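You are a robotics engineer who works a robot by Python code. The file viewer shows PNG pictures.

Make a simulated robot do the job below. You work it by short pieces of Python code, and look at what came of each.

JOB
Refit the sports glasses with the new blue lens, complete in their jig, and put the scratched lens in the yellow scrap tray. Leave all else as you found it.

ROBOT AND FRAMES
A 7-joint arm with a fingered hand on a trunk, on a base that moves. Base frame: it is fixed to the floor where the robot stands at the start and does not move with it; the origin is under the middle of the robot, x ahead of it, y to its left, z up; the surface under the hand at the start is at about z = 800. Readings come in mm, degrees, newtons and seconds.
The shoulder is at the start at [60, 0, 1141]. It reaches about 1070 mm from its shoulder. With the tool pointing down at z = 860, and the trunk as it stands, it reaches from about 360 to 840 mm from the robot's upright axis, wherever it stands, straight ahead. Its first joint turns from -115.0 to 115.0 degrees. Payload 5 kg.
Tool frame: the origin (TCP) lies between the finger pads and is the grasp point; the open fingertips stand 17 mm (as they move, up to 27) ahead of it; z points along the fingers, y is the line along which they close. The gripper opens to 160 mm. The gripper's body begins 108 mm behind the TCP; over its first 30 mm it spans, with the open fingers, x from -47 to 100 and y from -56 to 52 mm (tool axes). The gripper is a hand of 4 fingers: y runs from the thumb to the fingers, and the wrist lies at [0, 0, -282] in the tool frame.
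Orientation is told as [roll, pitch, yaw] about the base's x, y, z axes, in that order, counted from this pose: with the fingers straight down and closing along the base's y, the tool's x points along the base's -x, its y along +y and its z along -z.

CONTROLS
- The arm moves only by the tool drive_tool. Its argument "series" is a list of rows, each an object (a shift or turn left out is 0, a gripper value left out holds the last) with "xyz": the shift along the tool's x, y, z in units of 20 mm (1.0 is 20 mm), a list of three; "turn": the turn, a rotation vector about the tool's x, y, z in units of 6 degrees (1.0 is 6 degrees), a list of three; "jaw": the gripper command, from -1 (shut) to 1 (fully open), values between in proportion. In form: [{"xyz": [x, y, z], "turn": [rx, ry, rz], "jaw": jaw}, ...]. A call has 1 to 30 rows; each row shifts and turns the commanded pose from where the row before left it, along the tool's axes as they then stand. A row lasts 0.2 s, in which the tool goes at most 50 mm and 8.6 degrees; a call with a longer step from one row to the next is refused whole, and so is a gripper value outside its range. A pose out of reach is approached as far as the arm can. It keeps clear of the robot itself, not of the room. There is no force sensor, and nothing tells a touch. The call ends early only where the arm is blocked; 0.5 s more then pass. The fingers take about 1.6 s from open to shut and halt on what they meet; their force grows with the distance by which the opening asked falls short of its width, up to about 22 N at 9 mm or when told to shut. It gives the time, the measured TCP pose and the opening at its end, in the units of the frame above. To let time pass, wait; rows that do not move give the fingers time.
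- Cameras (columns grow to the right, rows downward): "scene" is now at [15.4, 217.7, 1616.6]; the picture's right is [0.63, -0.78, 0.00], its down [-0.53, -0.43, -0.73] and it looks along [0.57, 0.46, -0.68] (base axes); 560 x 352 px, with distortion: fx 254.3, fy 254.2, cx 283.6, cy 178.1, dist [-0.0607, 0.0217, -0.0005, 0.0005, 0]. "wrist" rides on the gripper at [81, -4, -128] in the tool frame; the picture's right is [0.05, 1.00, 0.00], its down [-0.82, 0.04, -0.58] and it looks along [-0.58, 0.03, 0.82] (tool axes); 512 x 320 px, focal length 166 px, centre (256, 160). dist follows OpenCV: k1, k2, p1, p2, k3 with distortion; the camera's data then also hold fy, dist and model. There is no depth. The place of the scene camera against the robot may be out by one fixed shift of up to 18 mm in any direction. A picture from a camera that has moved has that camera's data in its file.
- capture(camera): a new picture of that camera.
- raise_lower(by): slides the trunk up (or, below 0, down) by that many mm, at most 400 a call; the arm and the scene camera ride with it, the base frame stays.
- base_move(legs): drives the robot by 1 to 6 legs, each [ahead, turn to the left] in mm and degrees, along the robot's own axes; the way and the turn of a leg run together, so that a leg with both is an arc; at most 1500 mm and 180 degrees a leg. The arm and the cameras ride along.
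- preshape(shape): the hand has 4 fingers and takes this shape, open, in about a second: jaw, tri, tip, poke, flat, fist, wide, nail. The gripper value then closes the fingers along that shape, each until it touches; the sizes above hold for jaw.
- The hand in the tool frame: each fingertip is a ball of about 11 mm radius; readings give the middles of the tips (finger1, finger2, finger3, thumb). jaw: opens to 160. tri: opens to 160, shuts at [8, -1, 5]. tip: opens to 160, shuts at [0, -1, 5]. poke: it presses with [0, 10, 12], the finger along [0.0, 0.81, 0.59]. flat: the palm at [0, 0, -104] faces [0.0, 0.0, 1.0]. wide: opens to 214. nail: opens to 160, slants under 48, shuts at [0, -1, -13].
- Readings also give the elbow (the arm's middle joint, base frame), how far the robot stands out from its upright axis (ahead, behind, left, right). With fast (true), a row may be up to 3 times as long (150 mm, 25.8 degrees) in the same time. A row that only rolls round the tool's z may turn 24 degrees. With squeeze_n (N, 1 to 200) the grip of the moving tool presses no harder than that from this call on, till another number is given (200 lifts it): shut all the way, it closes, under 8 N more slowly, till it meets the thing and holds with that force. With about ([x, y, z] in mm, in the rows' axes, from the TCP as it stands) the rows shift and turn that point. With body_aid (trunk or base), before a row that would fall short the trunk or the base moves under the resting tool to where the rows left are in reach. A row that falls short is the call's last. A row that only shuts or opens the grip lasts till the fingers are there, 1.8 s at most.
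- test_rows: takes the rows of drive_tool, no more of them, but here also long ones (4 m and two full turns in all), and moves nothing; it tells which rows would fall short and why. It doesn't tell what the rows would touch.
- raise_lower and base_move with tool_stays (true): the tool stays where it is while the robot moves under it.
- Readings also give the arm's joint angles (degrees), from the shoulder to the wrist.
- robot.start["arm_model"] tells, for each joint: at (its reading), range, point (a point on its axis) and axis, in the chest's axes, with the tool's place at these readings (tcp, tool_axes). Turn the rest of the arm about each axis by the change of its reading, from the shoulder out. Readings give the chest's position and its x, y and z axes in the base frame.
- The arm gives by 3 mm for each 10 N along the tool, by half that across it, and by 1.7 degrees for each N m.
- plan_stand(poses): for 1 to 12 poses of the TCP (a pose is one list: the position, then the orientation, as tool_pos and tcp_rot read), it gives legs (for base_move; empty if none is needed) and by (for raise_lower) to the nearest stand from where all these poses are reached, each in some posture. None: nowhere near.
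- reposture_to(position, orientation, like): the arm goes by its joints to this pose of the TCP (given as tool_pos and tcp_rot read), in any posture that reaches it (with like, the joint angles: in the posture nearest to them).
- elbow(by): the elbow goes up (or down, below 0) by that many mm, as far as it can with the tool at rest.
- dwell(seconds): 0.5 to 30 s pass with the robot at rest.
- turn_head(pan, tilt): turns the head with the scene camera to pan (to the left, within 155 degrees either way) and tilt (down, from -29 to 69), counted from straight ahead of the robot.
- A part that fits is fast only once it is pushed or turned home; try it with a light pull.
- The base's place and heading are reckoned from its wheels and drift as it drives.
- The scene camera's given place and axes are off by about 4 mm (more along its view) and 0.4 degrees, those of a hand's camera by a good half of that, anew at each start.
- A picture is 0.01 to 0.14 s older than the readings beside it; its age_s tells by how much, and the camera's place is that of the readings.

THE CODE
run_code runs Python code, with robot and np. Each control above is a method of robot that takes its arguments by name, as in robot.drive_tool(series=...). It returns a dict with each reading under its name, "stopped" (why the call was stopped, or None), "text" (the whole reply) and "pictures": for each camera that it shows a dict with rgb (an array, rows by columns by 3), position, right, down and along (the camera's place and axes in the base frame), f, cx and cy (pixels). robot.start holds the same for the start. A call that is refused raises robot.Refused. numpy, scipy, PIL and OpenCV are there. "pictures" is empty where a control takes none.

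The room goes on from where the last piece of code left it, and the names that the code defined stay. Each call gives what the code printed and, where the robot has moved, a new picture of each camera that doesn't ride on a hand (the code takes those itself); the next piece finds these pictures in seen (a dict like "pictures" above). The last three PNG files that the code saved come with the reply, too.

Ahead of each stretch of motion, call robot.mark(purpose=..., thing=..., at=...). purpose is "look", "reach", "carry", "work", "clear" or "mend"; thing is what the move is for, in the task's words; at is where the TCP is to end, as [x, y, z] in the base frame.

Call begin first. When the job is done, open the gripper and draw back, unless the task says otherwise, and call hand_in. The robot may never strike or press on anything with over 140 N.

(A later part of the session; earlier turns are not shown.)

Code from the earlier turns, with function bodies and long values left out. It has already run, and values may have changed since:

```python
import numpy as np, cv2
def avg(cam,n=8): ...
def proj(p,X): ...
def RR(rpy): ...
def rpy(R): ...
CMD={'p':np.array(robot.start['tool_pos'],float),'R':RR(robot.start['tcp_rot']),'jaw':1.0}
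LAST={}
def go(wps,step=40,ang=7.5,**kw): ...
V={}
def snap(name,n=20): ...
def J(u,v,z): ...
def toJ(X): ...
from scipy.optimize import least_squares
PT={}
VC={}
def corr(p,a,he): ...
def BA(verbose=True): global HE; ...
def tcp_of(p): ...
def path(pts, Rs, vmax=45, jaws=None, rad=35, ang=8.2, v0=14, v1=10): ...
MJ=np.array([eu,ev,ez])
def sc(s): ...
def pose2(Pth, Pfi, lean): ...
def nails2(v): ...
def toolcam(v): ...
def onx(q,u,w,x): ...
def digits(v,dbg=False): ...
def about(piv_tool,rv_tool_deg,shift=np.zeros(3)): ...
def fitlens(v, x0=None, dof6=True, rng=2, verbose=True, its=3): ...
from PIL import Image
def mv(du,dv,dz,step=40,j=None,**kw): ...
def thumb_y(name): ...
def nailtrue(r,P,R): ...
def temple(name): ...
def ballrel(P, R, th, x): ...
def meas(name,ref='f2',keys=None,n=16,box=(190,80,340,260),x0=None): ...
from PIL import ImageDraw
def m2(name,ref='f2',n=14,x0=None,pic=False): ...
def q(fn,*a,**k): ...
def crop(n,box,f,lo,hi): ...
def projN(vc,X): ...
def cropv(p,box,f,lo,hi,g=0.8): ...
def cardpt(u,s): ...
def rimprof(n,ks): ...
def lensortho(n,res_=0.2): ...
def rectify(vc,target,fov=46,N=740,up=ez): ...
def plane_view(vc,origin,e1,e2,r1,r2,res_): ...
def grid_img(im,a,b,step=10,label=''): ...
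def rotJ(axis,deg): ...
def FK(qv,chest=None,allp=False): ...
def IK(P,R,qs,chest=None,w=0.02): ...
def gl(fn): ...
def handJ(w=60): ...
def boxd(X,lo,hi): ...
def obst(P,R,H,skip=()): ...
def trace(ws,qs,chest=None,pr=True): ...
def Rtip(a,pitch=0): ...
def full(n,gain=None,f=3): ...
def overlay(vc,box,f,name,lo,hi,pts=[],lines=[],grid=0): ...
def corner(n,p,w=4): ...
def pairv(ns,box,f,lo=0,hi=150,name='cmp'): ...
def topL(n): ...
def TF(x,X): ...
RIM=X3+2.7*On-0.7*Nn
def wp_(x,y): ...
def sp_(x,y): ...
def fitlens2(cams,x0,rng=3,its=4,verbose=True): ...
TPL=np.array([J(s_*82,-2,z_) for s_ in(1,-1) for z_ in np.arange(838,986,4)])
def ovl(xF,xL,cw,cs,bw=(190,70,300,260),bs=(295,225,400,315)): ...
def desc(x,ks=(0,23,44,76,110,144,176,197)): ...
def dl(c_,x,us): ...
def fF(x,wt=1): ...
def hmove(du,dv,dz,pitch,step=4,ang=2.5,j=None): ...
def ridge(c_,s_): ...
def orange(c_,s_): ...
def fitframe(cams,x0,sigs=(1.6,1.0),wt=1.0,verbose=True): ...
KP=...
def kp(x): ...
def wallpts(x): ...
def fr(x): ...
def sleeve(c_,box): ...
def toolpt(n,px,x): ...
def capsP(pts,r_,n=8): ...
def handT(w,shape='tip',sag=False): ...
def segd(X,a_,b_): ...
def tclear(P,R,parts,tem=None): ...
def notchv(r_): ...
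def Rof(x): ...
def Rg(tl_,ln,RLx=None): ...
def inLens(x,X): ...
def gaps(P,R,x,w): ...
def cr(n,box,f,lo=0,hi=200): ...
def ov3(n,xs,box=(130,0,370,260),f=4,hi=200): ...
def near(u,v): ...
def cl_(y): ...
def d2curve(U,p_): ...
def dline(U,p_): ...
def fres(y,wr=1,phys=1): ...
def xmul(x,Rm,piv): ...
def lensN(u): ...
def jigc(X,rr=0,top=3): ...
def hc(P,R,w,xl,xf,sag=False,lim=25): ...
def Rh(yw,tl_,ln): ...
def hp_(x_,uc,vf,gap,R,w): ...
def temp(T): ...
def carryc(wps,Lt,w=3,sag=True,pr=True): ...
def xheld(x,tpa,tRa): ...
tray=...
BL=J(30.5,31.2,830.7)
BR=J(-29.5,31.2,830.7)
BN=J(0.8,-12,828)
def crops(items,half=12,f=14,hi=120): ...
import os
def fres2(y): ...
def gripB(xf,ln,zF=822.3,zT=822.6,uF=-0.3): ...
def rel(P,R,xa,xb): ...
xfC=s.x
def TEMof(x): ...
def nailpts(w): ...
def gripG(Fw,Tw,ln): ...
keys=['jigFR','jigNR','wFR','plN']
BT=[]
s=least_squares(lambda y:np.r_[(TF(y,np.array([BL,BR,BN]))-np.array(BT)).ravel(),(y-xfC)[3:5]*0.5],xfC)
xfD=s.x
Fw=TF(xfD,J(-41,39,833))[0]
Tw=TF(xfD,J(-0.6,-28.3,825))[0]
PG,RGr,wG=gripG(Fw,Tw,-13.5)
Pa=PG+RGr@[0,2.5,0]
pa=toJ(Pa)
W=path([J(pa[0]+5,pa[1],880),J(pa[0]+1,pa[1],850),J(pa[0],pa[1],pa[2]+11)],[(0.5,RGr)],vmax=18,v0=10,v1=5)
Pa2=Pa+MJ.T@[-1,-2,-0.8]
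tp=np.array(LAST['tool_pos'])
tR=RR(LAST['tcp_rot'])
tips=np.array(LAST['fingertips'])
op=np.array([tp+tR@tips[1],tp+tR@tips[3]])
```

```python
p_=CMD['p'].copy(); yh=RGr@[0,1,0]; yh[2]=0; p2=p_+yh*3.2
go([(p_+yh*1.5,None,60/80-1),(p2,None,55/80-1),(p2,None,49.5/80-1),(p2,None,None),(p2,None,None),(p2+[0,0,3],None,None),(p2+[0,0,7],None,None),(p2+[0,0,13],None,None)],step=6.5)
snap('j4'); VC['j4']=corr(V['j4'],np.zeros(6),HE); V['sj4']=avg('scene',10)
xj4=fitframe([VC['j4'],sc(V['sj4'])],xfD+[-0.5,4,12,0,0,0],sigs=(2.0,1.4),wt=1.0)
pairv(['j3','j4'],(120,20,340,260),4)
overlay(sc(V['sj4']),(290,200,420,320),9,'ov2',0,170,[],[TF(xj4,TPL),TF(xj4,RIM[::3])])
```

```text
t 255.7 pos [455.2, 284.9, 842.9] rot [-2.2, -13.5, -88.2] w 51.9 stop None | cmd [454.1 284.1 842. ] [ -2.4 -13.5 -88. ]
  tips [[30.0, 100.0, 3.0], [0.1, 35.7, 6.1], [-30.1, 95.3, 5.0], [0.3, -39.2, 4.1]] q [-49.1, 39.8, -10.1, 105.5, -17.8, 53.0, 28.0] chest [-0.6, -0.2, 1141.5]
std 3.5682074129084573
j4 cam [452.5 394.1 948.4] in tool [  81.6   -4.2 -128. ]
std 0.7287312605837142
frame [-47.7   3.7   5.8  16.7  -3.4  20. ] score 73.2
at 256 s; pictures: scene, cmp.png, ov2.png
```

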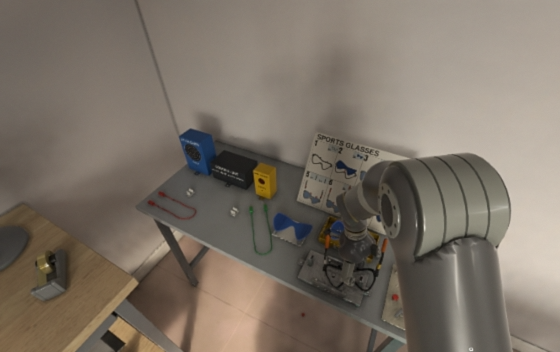

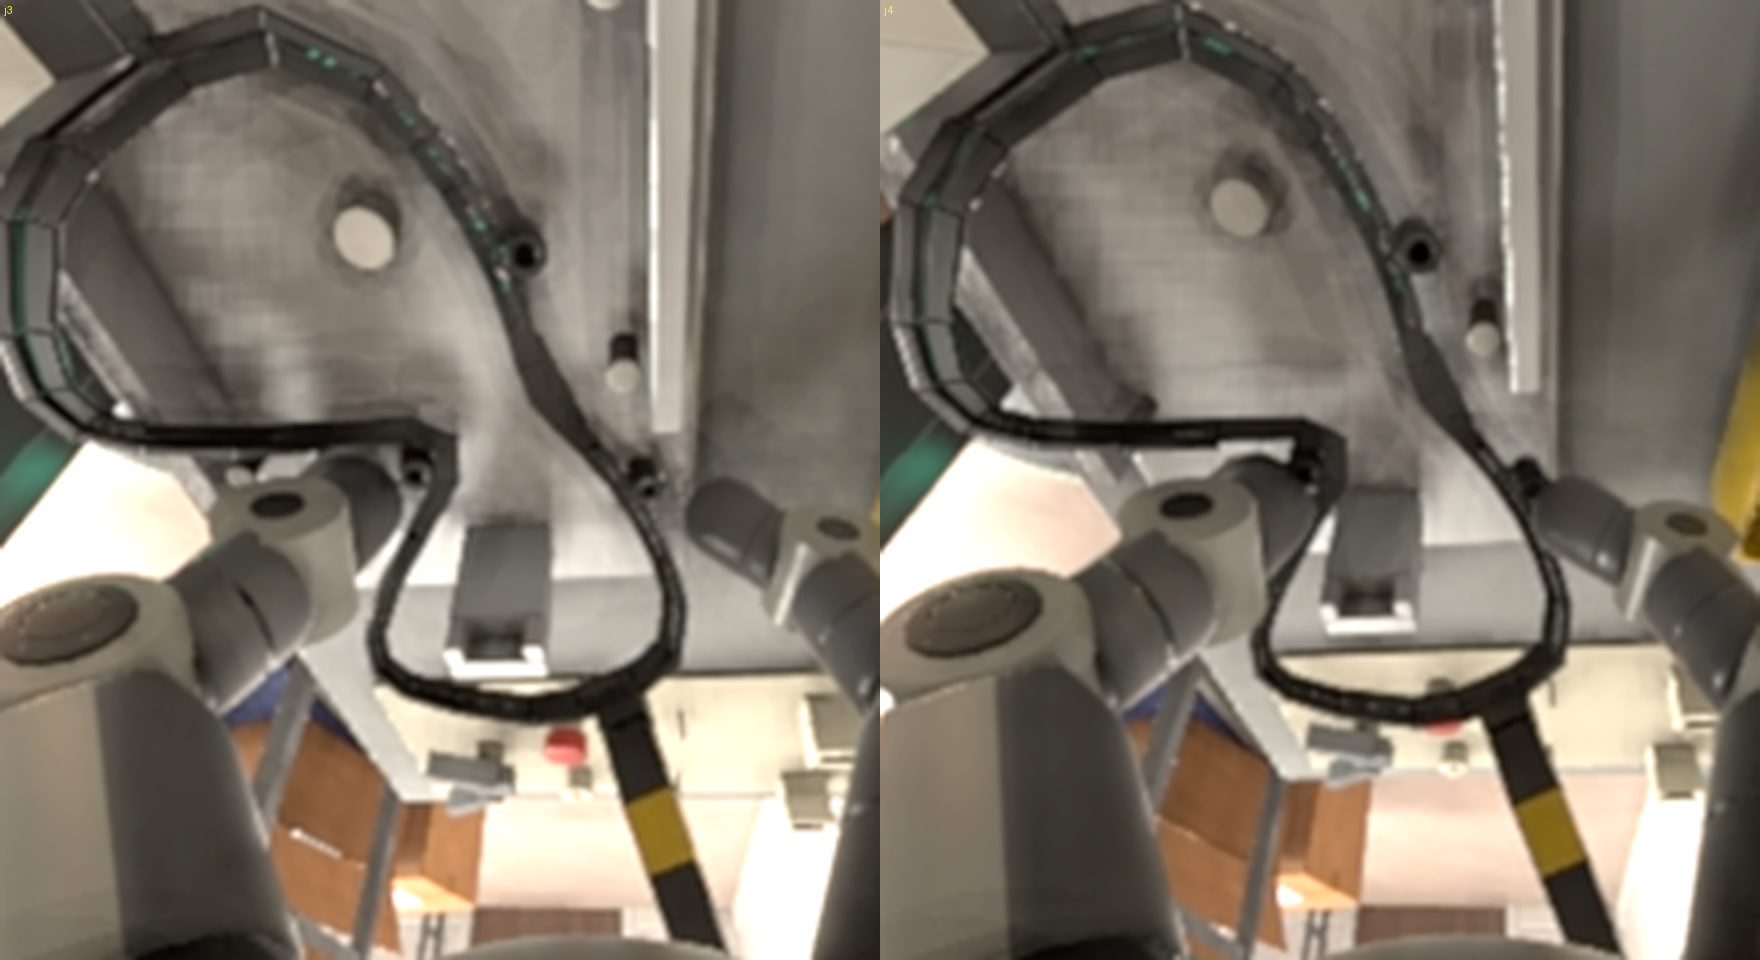

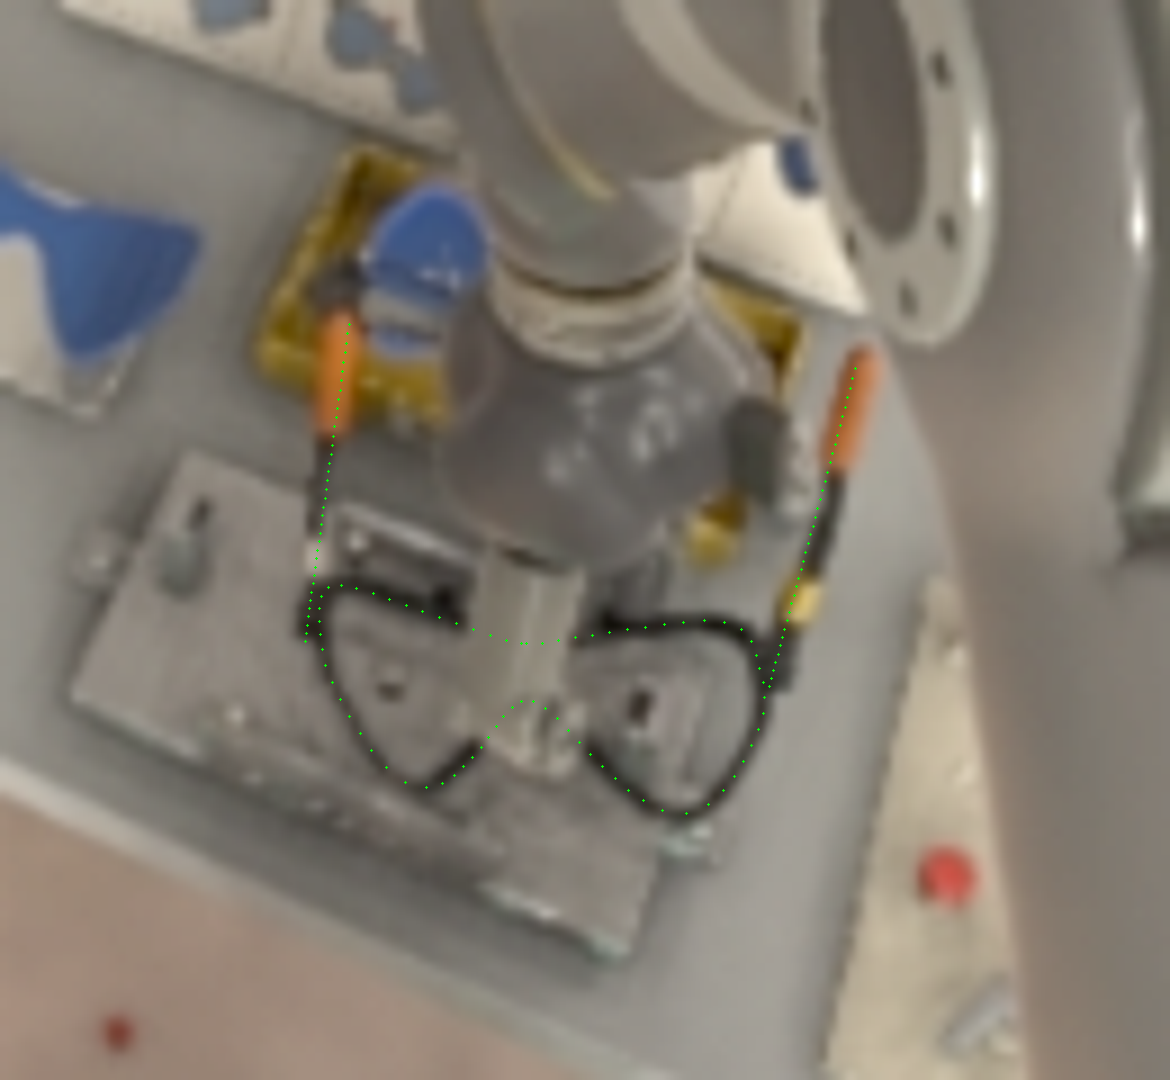

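```python
a3=fitframe([VC['j3']],xfD,sigs=(2.6,2.2),wt=0.6); a4=fitframe([VC['j4']],a3+[-0.5,4,13,0,0,0],sigs=(2.6,2.2),wt=0.6)
print((a4-a3).round(1))
xj=xfD+(a4-a3); kp(xj)
crops([('j4',TF(xj,B)[0]) for B in (BL,BR,BN)]+[('j4',PT[k]) for k in ('wFR','plN')],half=10,f=16,hi=130); os.remove('/tmp/tmp.png')
overlay(VC['j4'],(0,0,512,320),3,'ov',0,170,[],[TF(xj,RIM[::2]),TF(xj,TPL)]+tray)
```

```text
frame [-48.8  -5.   -5.7  11.1  -5.2  22.1] score 43.7
frame [-49.7   0.7   6.6  11.8  -6.2  20.7] score 40.3
[-0.9  5.7 12.3  0.6 -1.  -1.3]
{'hingeL': [32, -24, 844], 'hingeR': [-123, 29, 848], 'bossL': [-8, 20, 822], 'bossR': [-65, 40, 823], 'nose': [-49, -10, 830], 'dip': [-39, 21, 825], 'topL': [46, 5, 987], 'pinch': [-116, 47, 934], 'lobeL': [-19, -64, 848], 'lobeR': [-106, -34, 850]}
at 256 s; pictures: crops.png, ov.png
```

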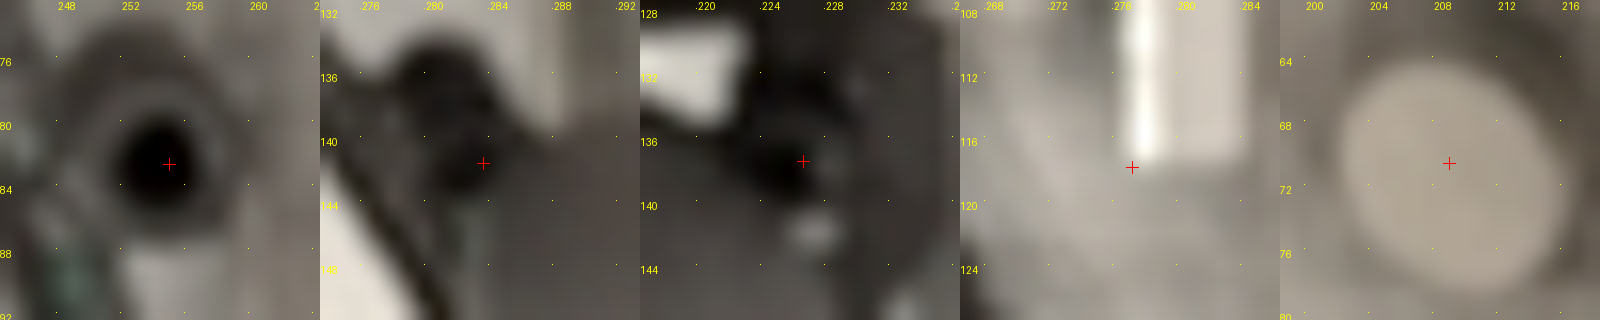

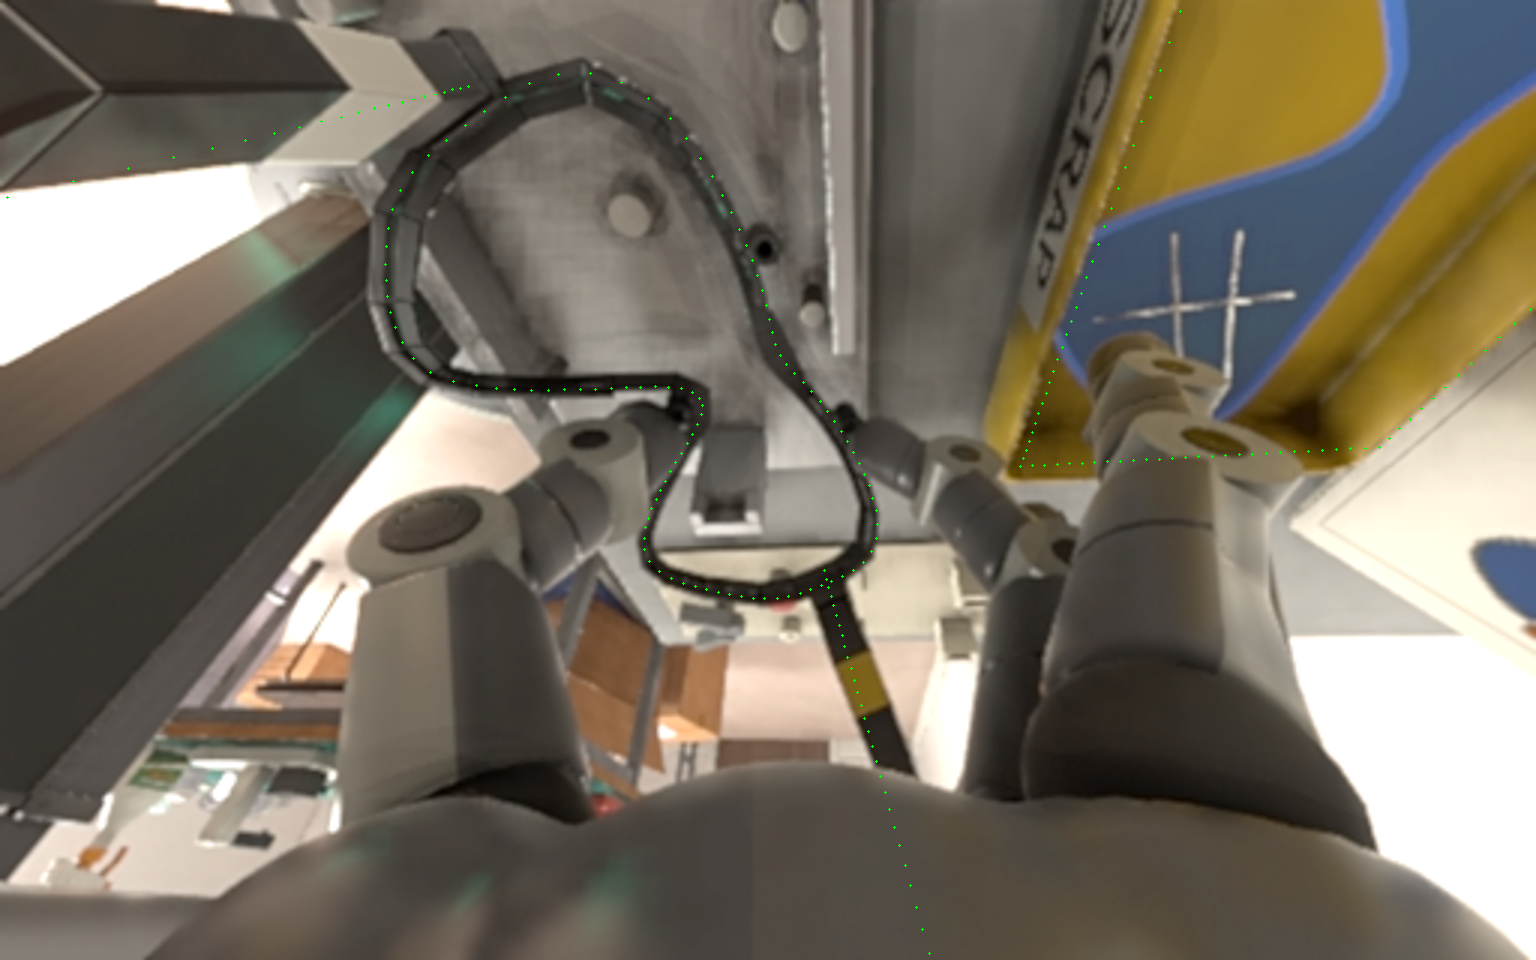

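```python
tpj=np.array(LAST['tool_pos']);tRj=RR(LAST['tcp_rot'])
def handfor(x): return rel(tpj,tRj,xj,np.array(x,float))
xa=xj+[0,0,14,0,0,0]; xb=np.array([-30,2,27,5,-1.5,11.]); xc=np.array([0,0,24,0,0,0.]); xd=np.array([0,0,16,0,0,0.])
W=[handfor(x_)+(None,) for x_ in (xj+[0,0,5,0,0,0],xa,xb,xc,xd)]
prev=xj
for x_,wp in zip((xj+[0,0,5,0,0,0],xa,xb,xc,xd),W):
    for t in (0.5,1):
        xx=prev+(x_-prev)*t; print(xx.round(),jigc(TF(xx,np.vstack([RIM,KP['hingeL'],KP['hingeR'],KP['bossL'],KP['bossR'],KP['nose']])),3,2))
    prev=x_; print('   ',toJ(wp[0]).round(1),rpy(wp[1]).round(1))
robot.mark(purpose='mend',thing='frame back into its jig',at=handfor([0,0,4,0,0,0])[0].round().tolist())
go(W,step=8,ang=3)
snap('j5'); VC['j5']=corr(V['j5'],np.zeros(6),HE); V['sj5']=avg('scene',12)
xj5=xheld(xj,tpj,tRj); print(xj5.round(1))
overlay(VC['j5'],(0,0,512,320),3,'ov',0,170,[TF(xj5,B)[0] for B in (BL,BR,BN)],[TF(xj5,RIM[::2]),TF(xj5,TPL)])
overlay(sc(V['sj5']),(290,200,420,320),9,'ov2',0,170,[],[TF(xj5,TPL),TF(xj5,RIM[::3])])
```

```text
[-49.   4.  12.  12.  -3.  19.] {'pR': 5.1, 'plR': 7.3}
[-49.   4.  14.  12.  -3.  19.] {'pR': 5.1, 'plR': 9.3}
    [-62.8  15.4 847.9] [ -2.2 -13.5 -88.2]
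[-49.   4.  19.  12.  -3.  19.] {'pR': 5.2, 'fw': 11.9}
[-49.   4.  23.  12.  -3.  19.] {'pR': 6.9, 'fw': 14.4}
    [-62.8  15.4 856.9] [ -2.2 -13.5 -88.2]
[-39.   3.  25.   9.  -2.  15.] {'fw': 14.7, 'pR': 15.4}
[-30.   2.  27.   5.  -2.  11.] {'fw': 16.7, 'pR': 22.4}
    [-47.   11.  862.3] [  4.2  -9.4 -97.1]
[-15.   1.  26.   2.  -1.   6.] {'pR': 13.8, 'fw': 15.1}
[ 0.  0. 24.  0.  0.  0.] {'pR': 11.3, 'pL': 11.3}
    [-20.4   4.9 860.3] [   8.1   -6.  -108.6]
[ 0.  0. 20.  0.  0.  0.] {'pR': 7.3, 'pL': 7.3}
[ 0.  0. 16.  0.  0.  0.] {'pR': 3.3, 'pL': 3.3}
    [-20.4   4.9 852.3] [   8.1   -6.  -108.6]
t 258.8 pos [434.7, 327.0, 854.9] rot [8.3, -5.7, -108.7] w 51.8 stop None | cmd [436.1 324.2 852.3] [   8.1   -6.  -108.6]
  tips [[30.0, 100.0, 3.0], [0.1, 35.7, 6.1], [-30.1, 95.3, 5.0], [0.3, -39.2, 4.1]] q [-59.6, 35.7, -15.9, 111.7, -11.9, 41.1, 55.2] chest [-0.8, -0.3, 1141.5]
std 3.653271805796202
j5 cam [444.2 420.8 971.2] in tool [  79.9   -2.8 -126.6]
std 0.7392774952069434
[ 3.1 -0.7 18.6 -0.3  0.2 -0. ]
at 259 s; pictures: scene, ov.png, ov2.png
```

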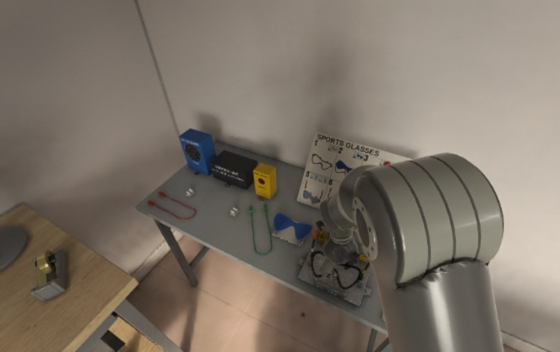

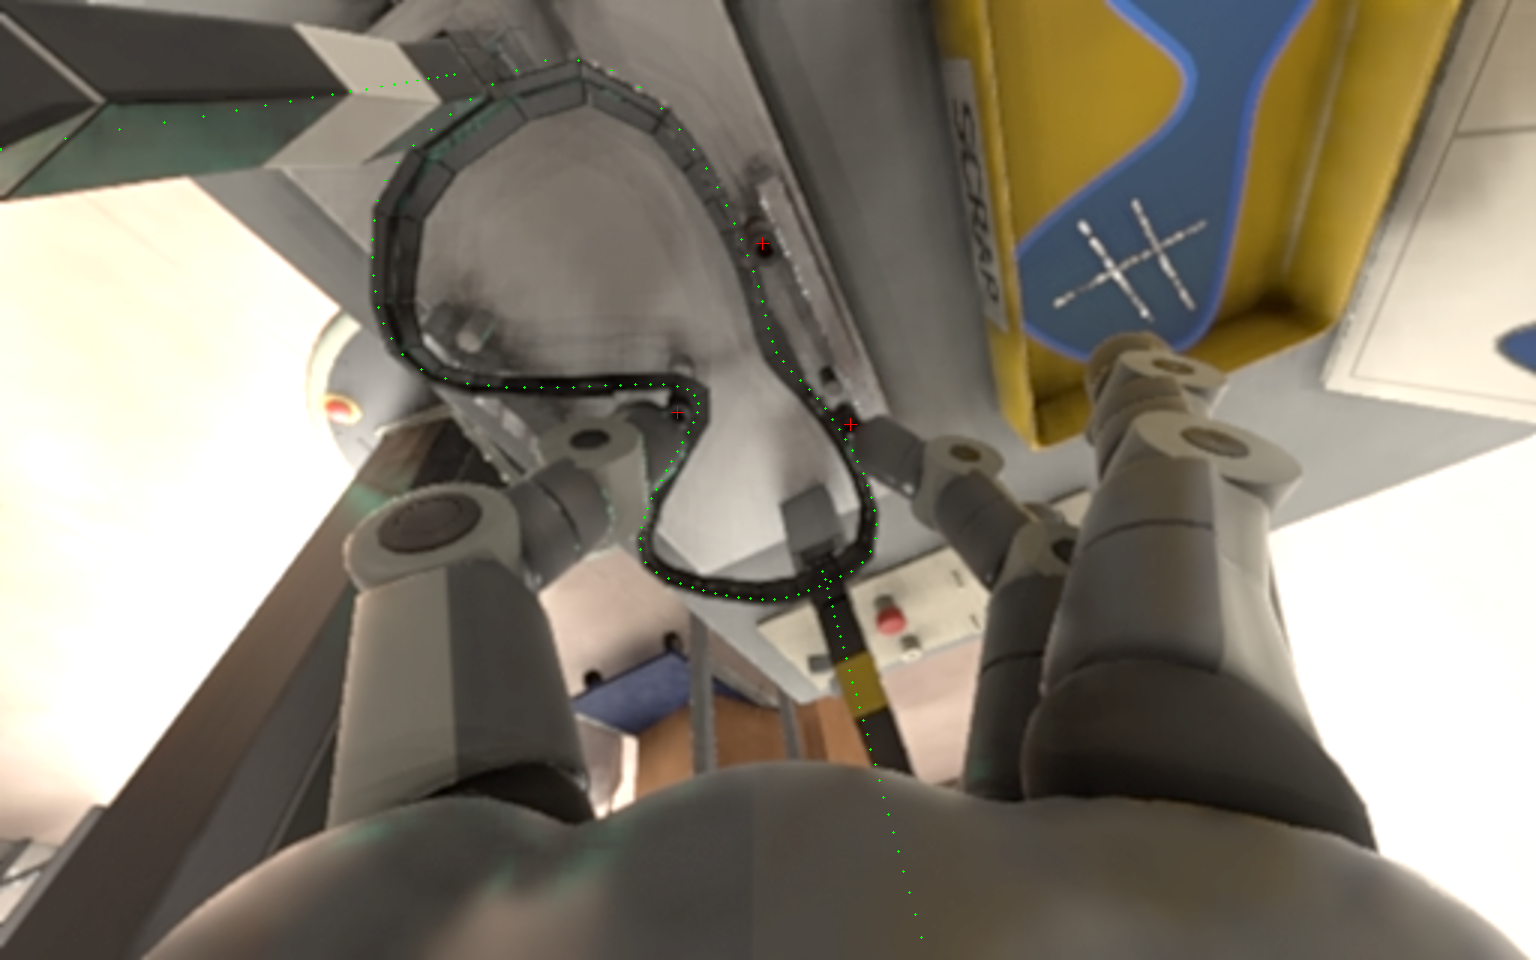

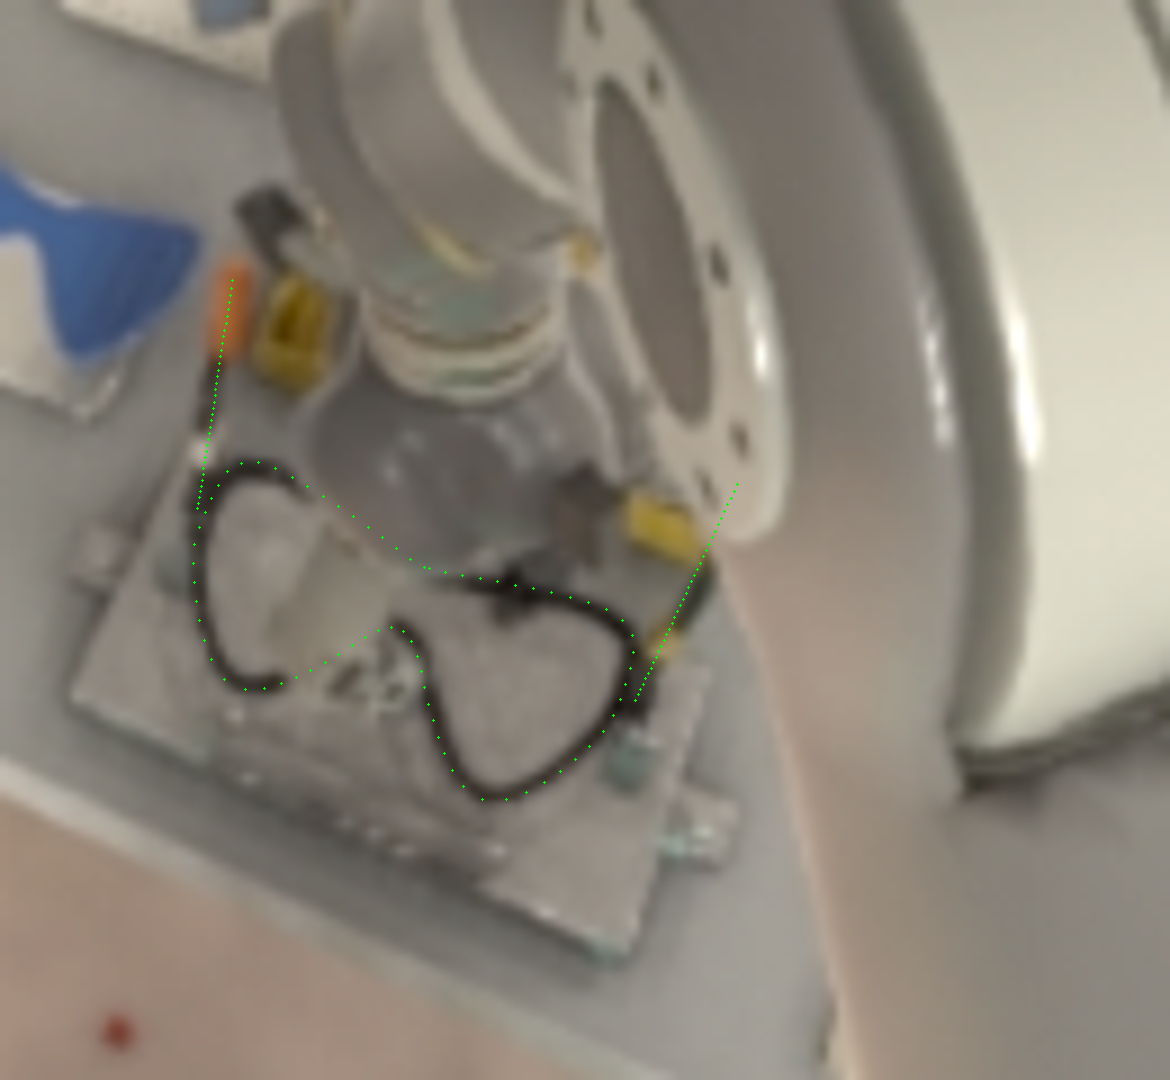

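```python
def rect(u0,u1,v0,v1,z,n=12):
    c=[(u0,v0),(u1,v0),(u1,v1),(u0,v1),(u0,v0)]; return [J(a[0]+(b[0]-a[0])*t,a[1]+(b[1]-a[1])*t,z) for a,b in zip(c[:-1],c[1:]) for t in np.linspace(0,1,n)]
overlay(VC['j5'],(110,0,200,70),14,'ov',0,130,[],[rect(79,92,-14,9.5,848),rect(79,87,-9,5,848)],grid=10)
overlay(VC['j5'],(245,150,315,235),12,'ov2',0,130,[],[rect(-79,-92,-14,9.5,848),rect(-79,-87,-9,5,848)],grid=10)
print({k:toJ(v_).round(1).tolist() for k,v_ in PT.items()})
print({k:(toJ(v_['position']).round().tolist()) for k,v_ in VC.items()})
```

```text
{'apexL': [6.7, 0.3, 836.5], 'apexR': [-5.2, 0.5, 837.1], 'crossL': [42.9, -6.6, 831.2], 'dip': [-0.1, 18.6, 831.5], 'hubN': [0.4, -16.0, 837.0], 'jigFL': [105.7, 47.3, 809.8], 'jigFR': [-103.4, 46.6, 810.5], 'jigNL': [105.1, -67.0, 807.1], 'jigNR': [-103.4, -67.1, 810.5], 'pinL': [30.9, 31.5, 837.9], 'pinR': [-29.0, 31.2, 838.8], 'rectL': [-190.7, 102.0, 826.5], 'rectR': [-258.2, 101.7, 826.6], 'sLa': [56.7, -23.4, 836.0], 'sLd': [60.3, 6.5, 838.3], 'sockA': [-224.2, -34.6, 815.1], 'sockL': [-196.0, 2.1, 815.3], 'sockR': [-252.0, 1.9, 815.2], 'topR': [-81.0, -1.8, 985.2], 'wallNL': [56.2, -59.4, 832.6], 'wingLo': [22.8, -31.1, 838.7], 'wingRo': [-21.6, -31.1, 838.8], 'rackFL': [-172.6, 126.9, 803.0], 'rackNL': [-172.6, -72.3, 802.1], 'rootRi': [-3.9, -11.2, 837.4], 'rootRo': [-8.0, -4.6, 837.3], 'wingLi': [17.3, -32.5, 839.9], 'wingRi': [-16.2, -33.2, 838.1], 'rectLc': [-184.2, 112.7, 826.0], 'rectRc': [-248.8, 108.1, 828.9], 'boss': [0.8, -12.0, 827.4], 'rackNR': [-275.5, -72.0, 804.3], 'rRa': [-254.3, 95.2, 826.5], 'rRb': [-261.0, 95.1, 826.5], 'rLb': [-193.6, 95.1, 826.5], 'pegR': [-251.9, 48.1, 809.0], 'sRedge': [-251.7, 9.0, 815.4], 'holeR': [-29.6, 31.2, 830.7], 'x1': [-45.9, -14.2, 833.0], 'x2': [-40.2, -0.3, 831.3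], 'hR': [-29.9, 31.5, 830.7], 'hingeT': [85.1, 4.4, 847.0], 'frameC': [75.4, 19.6, 846.0], 'frameR': [-76.8, 18.3, 845.0], 'wallR': [-36.3, 37.1, 831.0], 'hL': [30.5, 31.2, 830.7], 'wFL': [40.2, 42.5, 827.0], 'wFR': [-40.2, 36.6, 827.0], 'topL': [82.0, -2.0, 985.0], 'plN': [0.8, -12.0, 819.0]}
{'w0': [-209.0, -31.0, 1121.0], 'w2': [-9.0, -54.0, 1162.0], 'n1': [74.0, -32.0, 1035.0], 'n2': [82.0, -25.0, 976.0], 'n3': [81.0, -27.0, 956.0], 'n5': [80.0, -26.0, 979.0], 'n6': [80.0, -26.0, 1013.0], 'n7': [-143.0, -79.0, 969.0], 'n8': [-142.0, -80.0, 947.0], 'n9': [-140.0, -81.0, 939.0], 'n10': [-141.0, -81.0, 935.0], 'n11': [-140.0, -81.0, 934.0], 'n12': [-140.0, -81.0, 984.0], 'a1': [57.0, 40.0, 976.0], 'a2': [60.0, 45.0, 951.0], 'a5': [63.0, 43.0, 981.0], 'a6': [-248.0, 92.0, 974.0], 'a7': [-251.0, 93.0, 950.0], 'a8': [-251.0, 92.0, 950.0], 'a9': [-250.0, 90.0, 946.0], 'a10': [-250.0, 90.0, 944.0], 'a11': [-250.0, 93.0, 944.0], 'a12': [-250.0, 92.0, 941.0], 'a13': [-250.0, 92.0, 940.0], 'a14': [-250.0, 92.0, 938.0], 'b1': [97.0, 28.0, 986.0], 'b2': [94.0, 26.0, 968.0], 'b3': [96.0, 28.0, 967.0], 'b4': [96.0, 29.0, 1002.0], 'b5': [97.0, 29.0, 981.0], 'b6': [96.0, 31.0, 978.0], 'b7': [96.0, 29.0, 974.0], 'b8': [93.0, 31.0, 980.0], 'b9': [98.0, 30.0, 974.0], 'b10': [95.0, 29.0, 969.0], 'b11': [95.0, 29.0, 969.0], 'b12': [96.0, 27.0, 976.0], 'a3': [63.0, 44.0, 952.0], 'b13': [95.0, 31.0, 965.0], 'b14': [95.0, 31.0, 965.0], 'b15': [95.0, 30.0, 972.0], 'b16': [-188.0, 70.0, 969.0], 'b17': [-185.0, 70.0, 955.0], 'b18': [-186.0, 70.0, 946.0], 'b19': [-184.0, 70.0, 948.0], 'c1': [-76.0, 25.0, 975.0], 'c2': [-74.0, 23.0, 954.0], 'c3': [-74.0, 23.0, 953.0], 'c4': [-74.0, 22.0, 951.0], 'c5': [-74.0, 21.0, 956.0], 'c6': [-75.0, 21.0, 952.0], 'c7': [-76.0, 17.0, 949.0], 'd1': [-4.0, 21.0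, 980.0], 'd2': [-6.0, 21.0, 971.0], 'e3': [-80.0, -29.0, 1003.0], 'e5': [-80.0, -29.0, 1003.0], 'e6': [-75.0, -28.0, 995.0], 'e7': [-78.0, -25.0, 991.0], 'e8': [-80.0, -23.0, 988.0], 'e9': [-77.0, -27.0, 994.0], 'e10': [-78.0, -27.0, 991.0], 'e11': [-79.0, -27.0, 989.0], 'e12': [-81.0, -28.0, 997.0], 'e13': [-80.0, -31.0, 995.0], 'e14': [-80.0, -28.0, 996.0], 'e15': [-81.0, -27.0, 996.0], 'e16': [-82.0, -27.0, 993.0], 'e17': [-82.0, -26.0, 994.0], 'e18': [-81.0, -26.0, 995.0], 'e19': [-81.0, -26.0, 996.0], 'e20': [-80.0, -27.0, 1000.0], 'e21': [-81.0, -26.0, 994.0], 'e22': [-82.0, -24.0, 998.0], 'e23': [-81.0, -24.0, 998.0], 'e24': [-73.0, -28.0, 997.0], 'e25': [-74.0, -33.0, 996.0], 'e26': [-74.0, -29.0, 996.0], 'e27': [-73.0, -30.0, 993.0], 'e28': [-74.0, -35.0, 993.0], 'e29': [-74.0, -36.0, 992.0], 'e30': [-74.0, -35.0, 992.0], 'e31': [-73.0, -30.0, 996.0], 'f1': [-78.0, 54.0, 988.0], 'f2': [-78.0, 50.0, 978.0], 'f3': [-79.0, 46.0, 978.0], 'f4': [-78.0, 46.0, 980.0], 'f5': [-78.0, 46.0, 979.0], 'f6': [-79.0, 46.0, 981.0], 'f7': [-78.0, 50.0, 977.0], 'f8': [-77.0, 52.0, 981.0], 'f9': [-83.0, 46.0, 987.0], 'f10': [-83.0, 47.0, 984.0], 'f11': [-83.0, 49.0, 979.0], 'f12': [-82.0, 45.0, 981.0], 'f13': [-81.0, 44.0, 983.0], 'f14': [-81.0, 42.0, 983.0], 'f15': [-82.0, 39.0, 983.0], 'f16': [-82.0, 43.0, 980.0], 'f17': [-83.0, 51.0, 983.0], 'g1': [-280.0, -4.0, 1013.0], 'g2': [-212.0, -7.0, 1007.0], 'g3': [-216.0, -7.0, 1007.0], 'g7': [-243.0, -4.0, 1026.0], 'g8': [-257.0, 0.0, 1001.0], 'g9': [-269.0, 26.0, 978.0], 'g10': [-268.0, 26.0, 980.0], 'g11': [-268.0, 26.0, 980.0], 'h1': [-108.0, 15.0, 1056.0], 'h2': [-112.0, 13.0, 984.0], 'h3': [-112.0, 20.0, 987.0], 'h4': [-112.0, 20.0, 987.0], 'h5': [-131.0, -3.0, 928.0], 'h6': [-115.0, -5.0, 960.0], 'h7': [-114.0, 12.0, 960.0], 'h8':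 [-114.0, 15.0, 991.0], 'h9': [-69.0, 146.0, 1002.0], 'h10': [-75.0, 146.0, 956.0], 'h11': [-68.0, 129.0, 954.0], 'i1': [-87.0, 76.0, 1016.0], 'i2': [-90.0, 73.0, 947.0], 'i3': [-88.0, 74.0, 942.0], 'i4': [-86.0, 70.0, 944.0], 'i5': [-87.0, 72.0, 945.0], 'i6': [-88.0, 72.0, 952.0], 'i7': [-87.0, 72.0, 944.0], 'j1': [54.0, 30.0, 1010.0], 'j2': [47.0, 33.0, 947.0], 'j3': [45.0, 31.0, 935.0], 'j4': [44.0, 36.0, 949.0], 'j5': [72.0, 33.0, 971.0]}
at 259 s; pictures: ov.png, ov2.png
```

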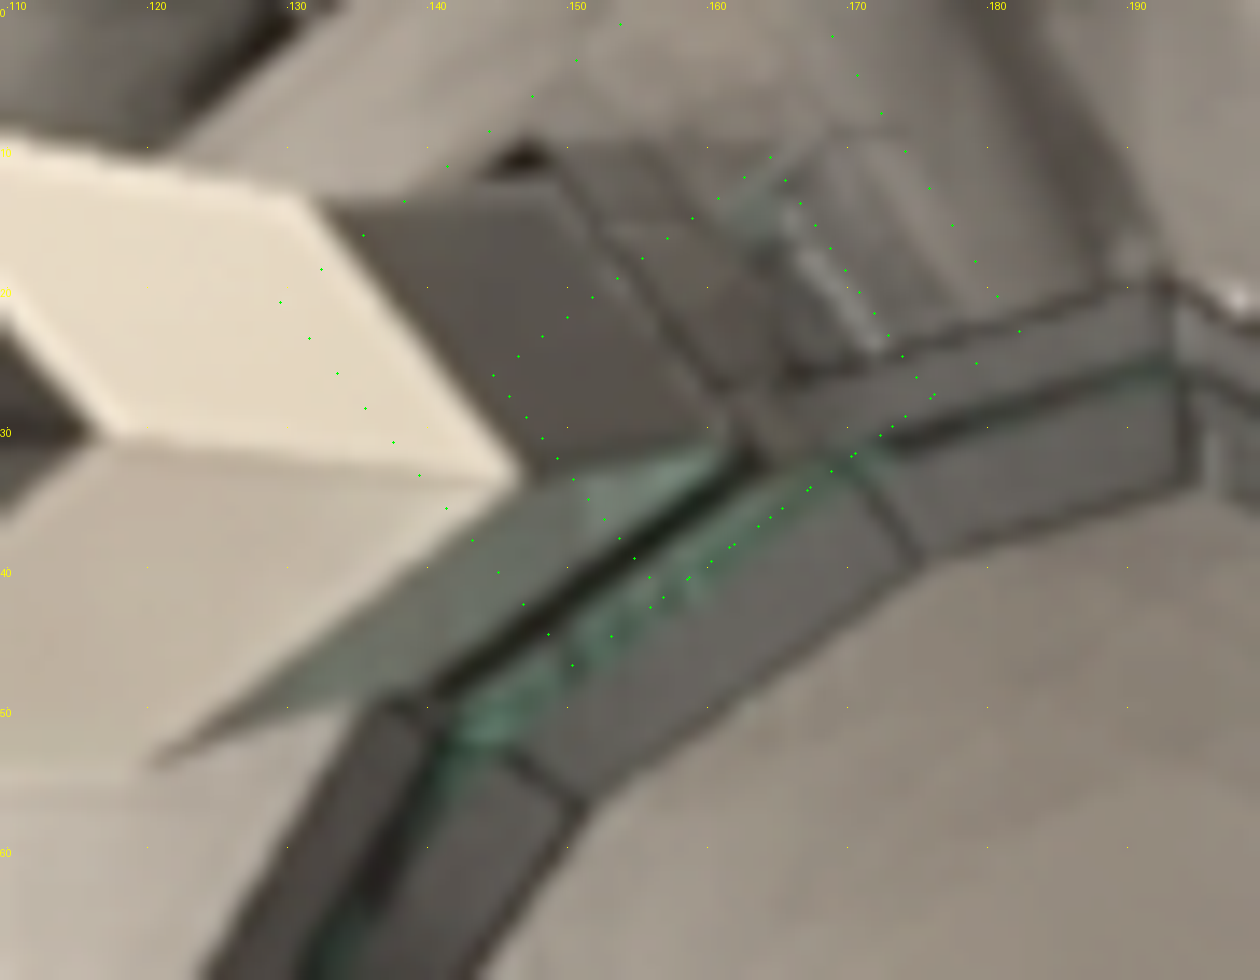

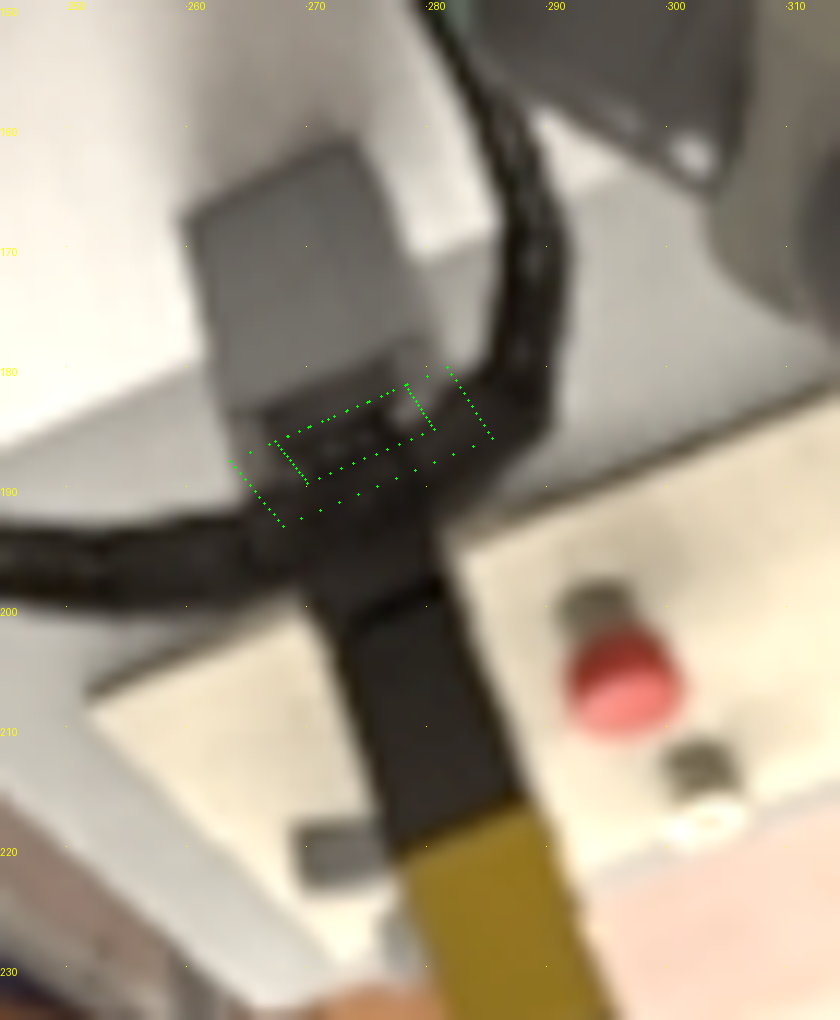

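```python
def cropsB(items,half=30,f=8,hi=130,name='crops',nc=3,grid=10,pts=None):
    Is=[]
    for n,X in items:
        u_=np.array(proj(VC[n],X)).ravel(); x0_=int(np.clip(round(u_[0])-half,0,512-2*half)); y0_=int(np.clip(round(u_[1])-half,0,320-2*half))
        I=overlay(VC[n],(x0_,y0_,x0_+2*half,y0_+2*half),f,'tmp',0,hi,[] if pts is None else pts(n),[],grid=grid); ImageDraw.Draw(I).text((30,20),n,fill=(255,0,0)); Is.append(I)
    w=Is[0].width; nc=min(nc,len(Is)); I=Image.new('RGB',(w*nc,w*-(-len(Is)//nc)))
    for i,a in enumerate(Is): I.paste(a,((i%nc)*w,(i//nc)*w))
    os.remove('/tmp/tmp.png'); I.save('/tmp/'+name+'.png')
X=J(80,0,852)
for n in ('a1','a2','a5','b1','b13','n2','n3','n1','e5','f2','c1'): print(n,np.round(proj(VC[n],X)),np.round(proj(VC[n],J(-80,0,852))))
cropsB([(n,X) for n in ('a1','a5','b1','n2','n1','b4')],half=40,f=7)
```

```text
a1 [[174. -24.]] [[235. 186.]]
a2 [[140. -22.]] [[228. 208.]]
a5 [[176.  -4.]] [[234. 187.]]
b1 [[216.  94.]] [[224. 235.]]
b13 [[209.  94.]] [[216. 249.]]
n2 [[287.  53.]] [[252. 212.]]
n3 [[299.  52.]] [[255. 226.]]
n1 [[268.  50.]] [[252. 182.]]
e5 [[261. 263.]] [[235. 120.]]
f2 [[279. 272.]] [[279. 111.]]
c1 [[236. 208.]] [[307.  53.]]
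at 259 s; pictures: crops.png
```

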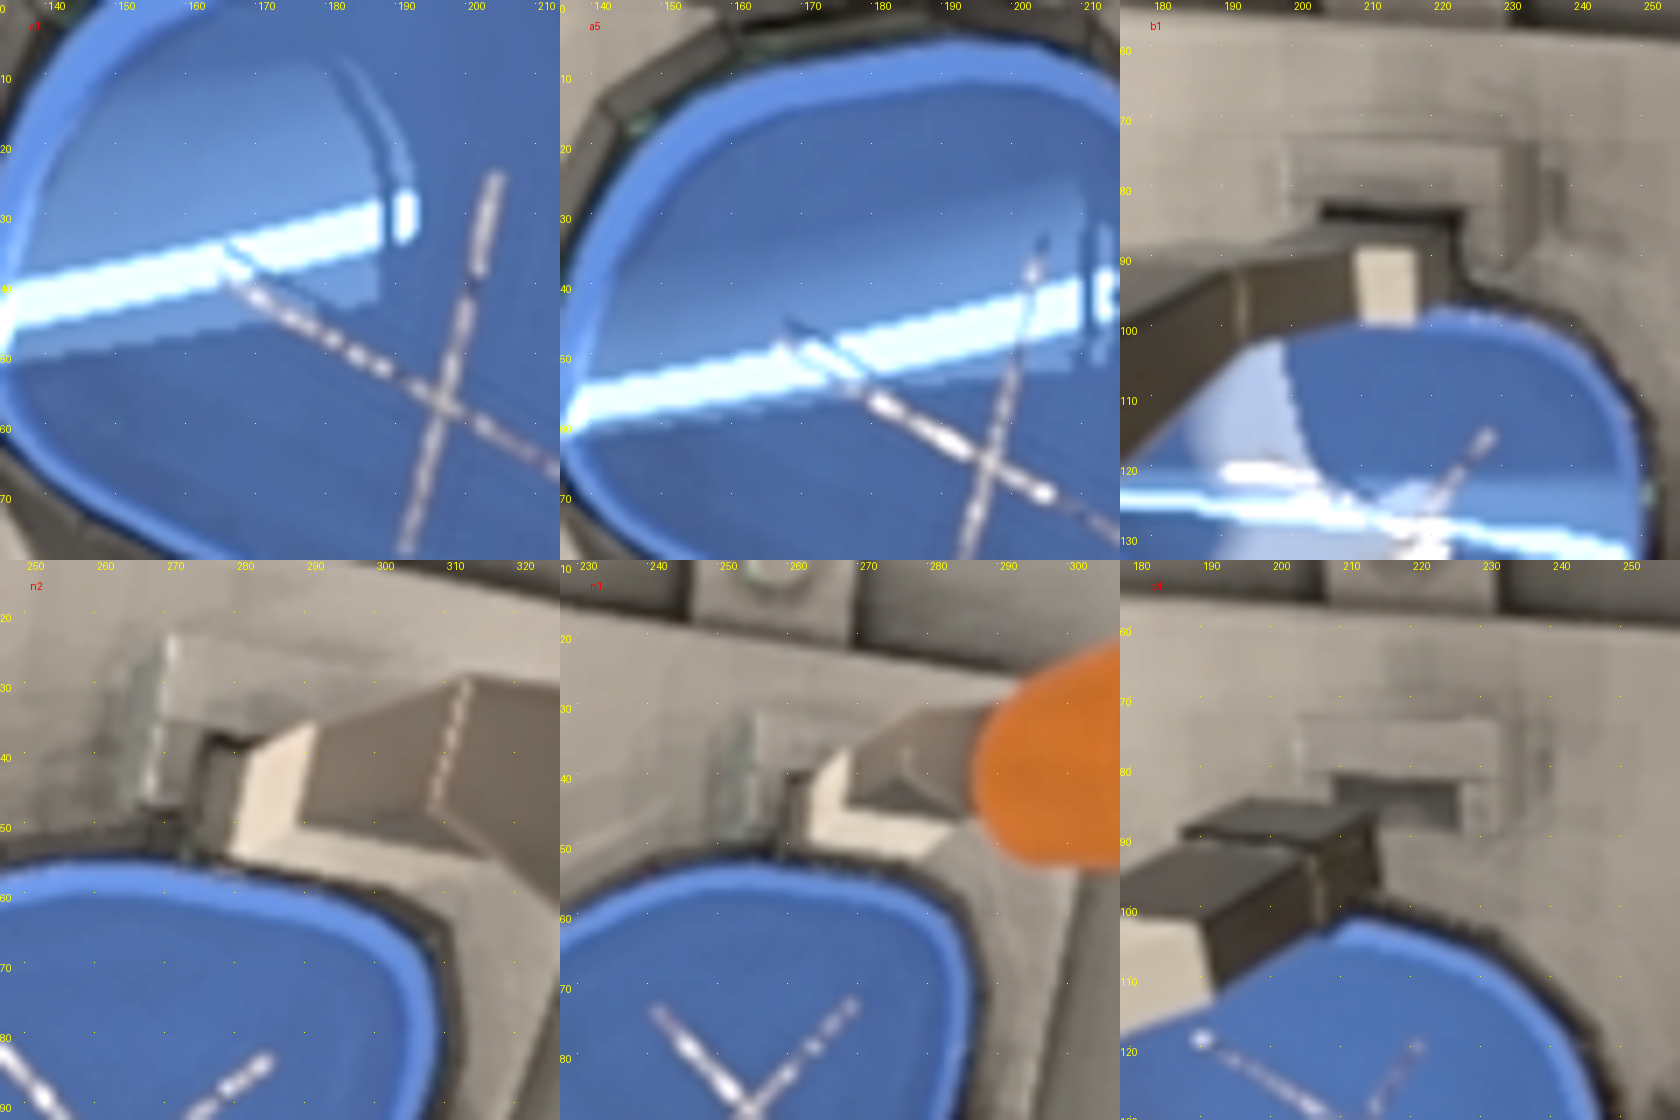

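```python
cropsB([(n,J(78,-2,866)) for n in ('e5','f2','c1','f1')]+[(n,J(-78,-2,866)) for n in ('n2','b1','a1','j5')],half=16,f=13,nc=4,hi=170,grid=5)
keys=['wFL','wFR','plN','jigNR','jigFR']
crops_=[('j5',PT[k]) for k in keys]+[('j5',TF(xj5,B)[0]) for B in (BL,BR,BN)]+[('j5',J(79,5,848)),('j5',J(-79,-14,810))]
import shutil; shutil.move('/tmp/crops.png','/tmp/cropsA.png')
crops(crops_,half=10,f=16,hi=130); os.remove('/tmp/tmp.png')
```

```text
at 259 s; pictures: cropsA.png, crops.png
```

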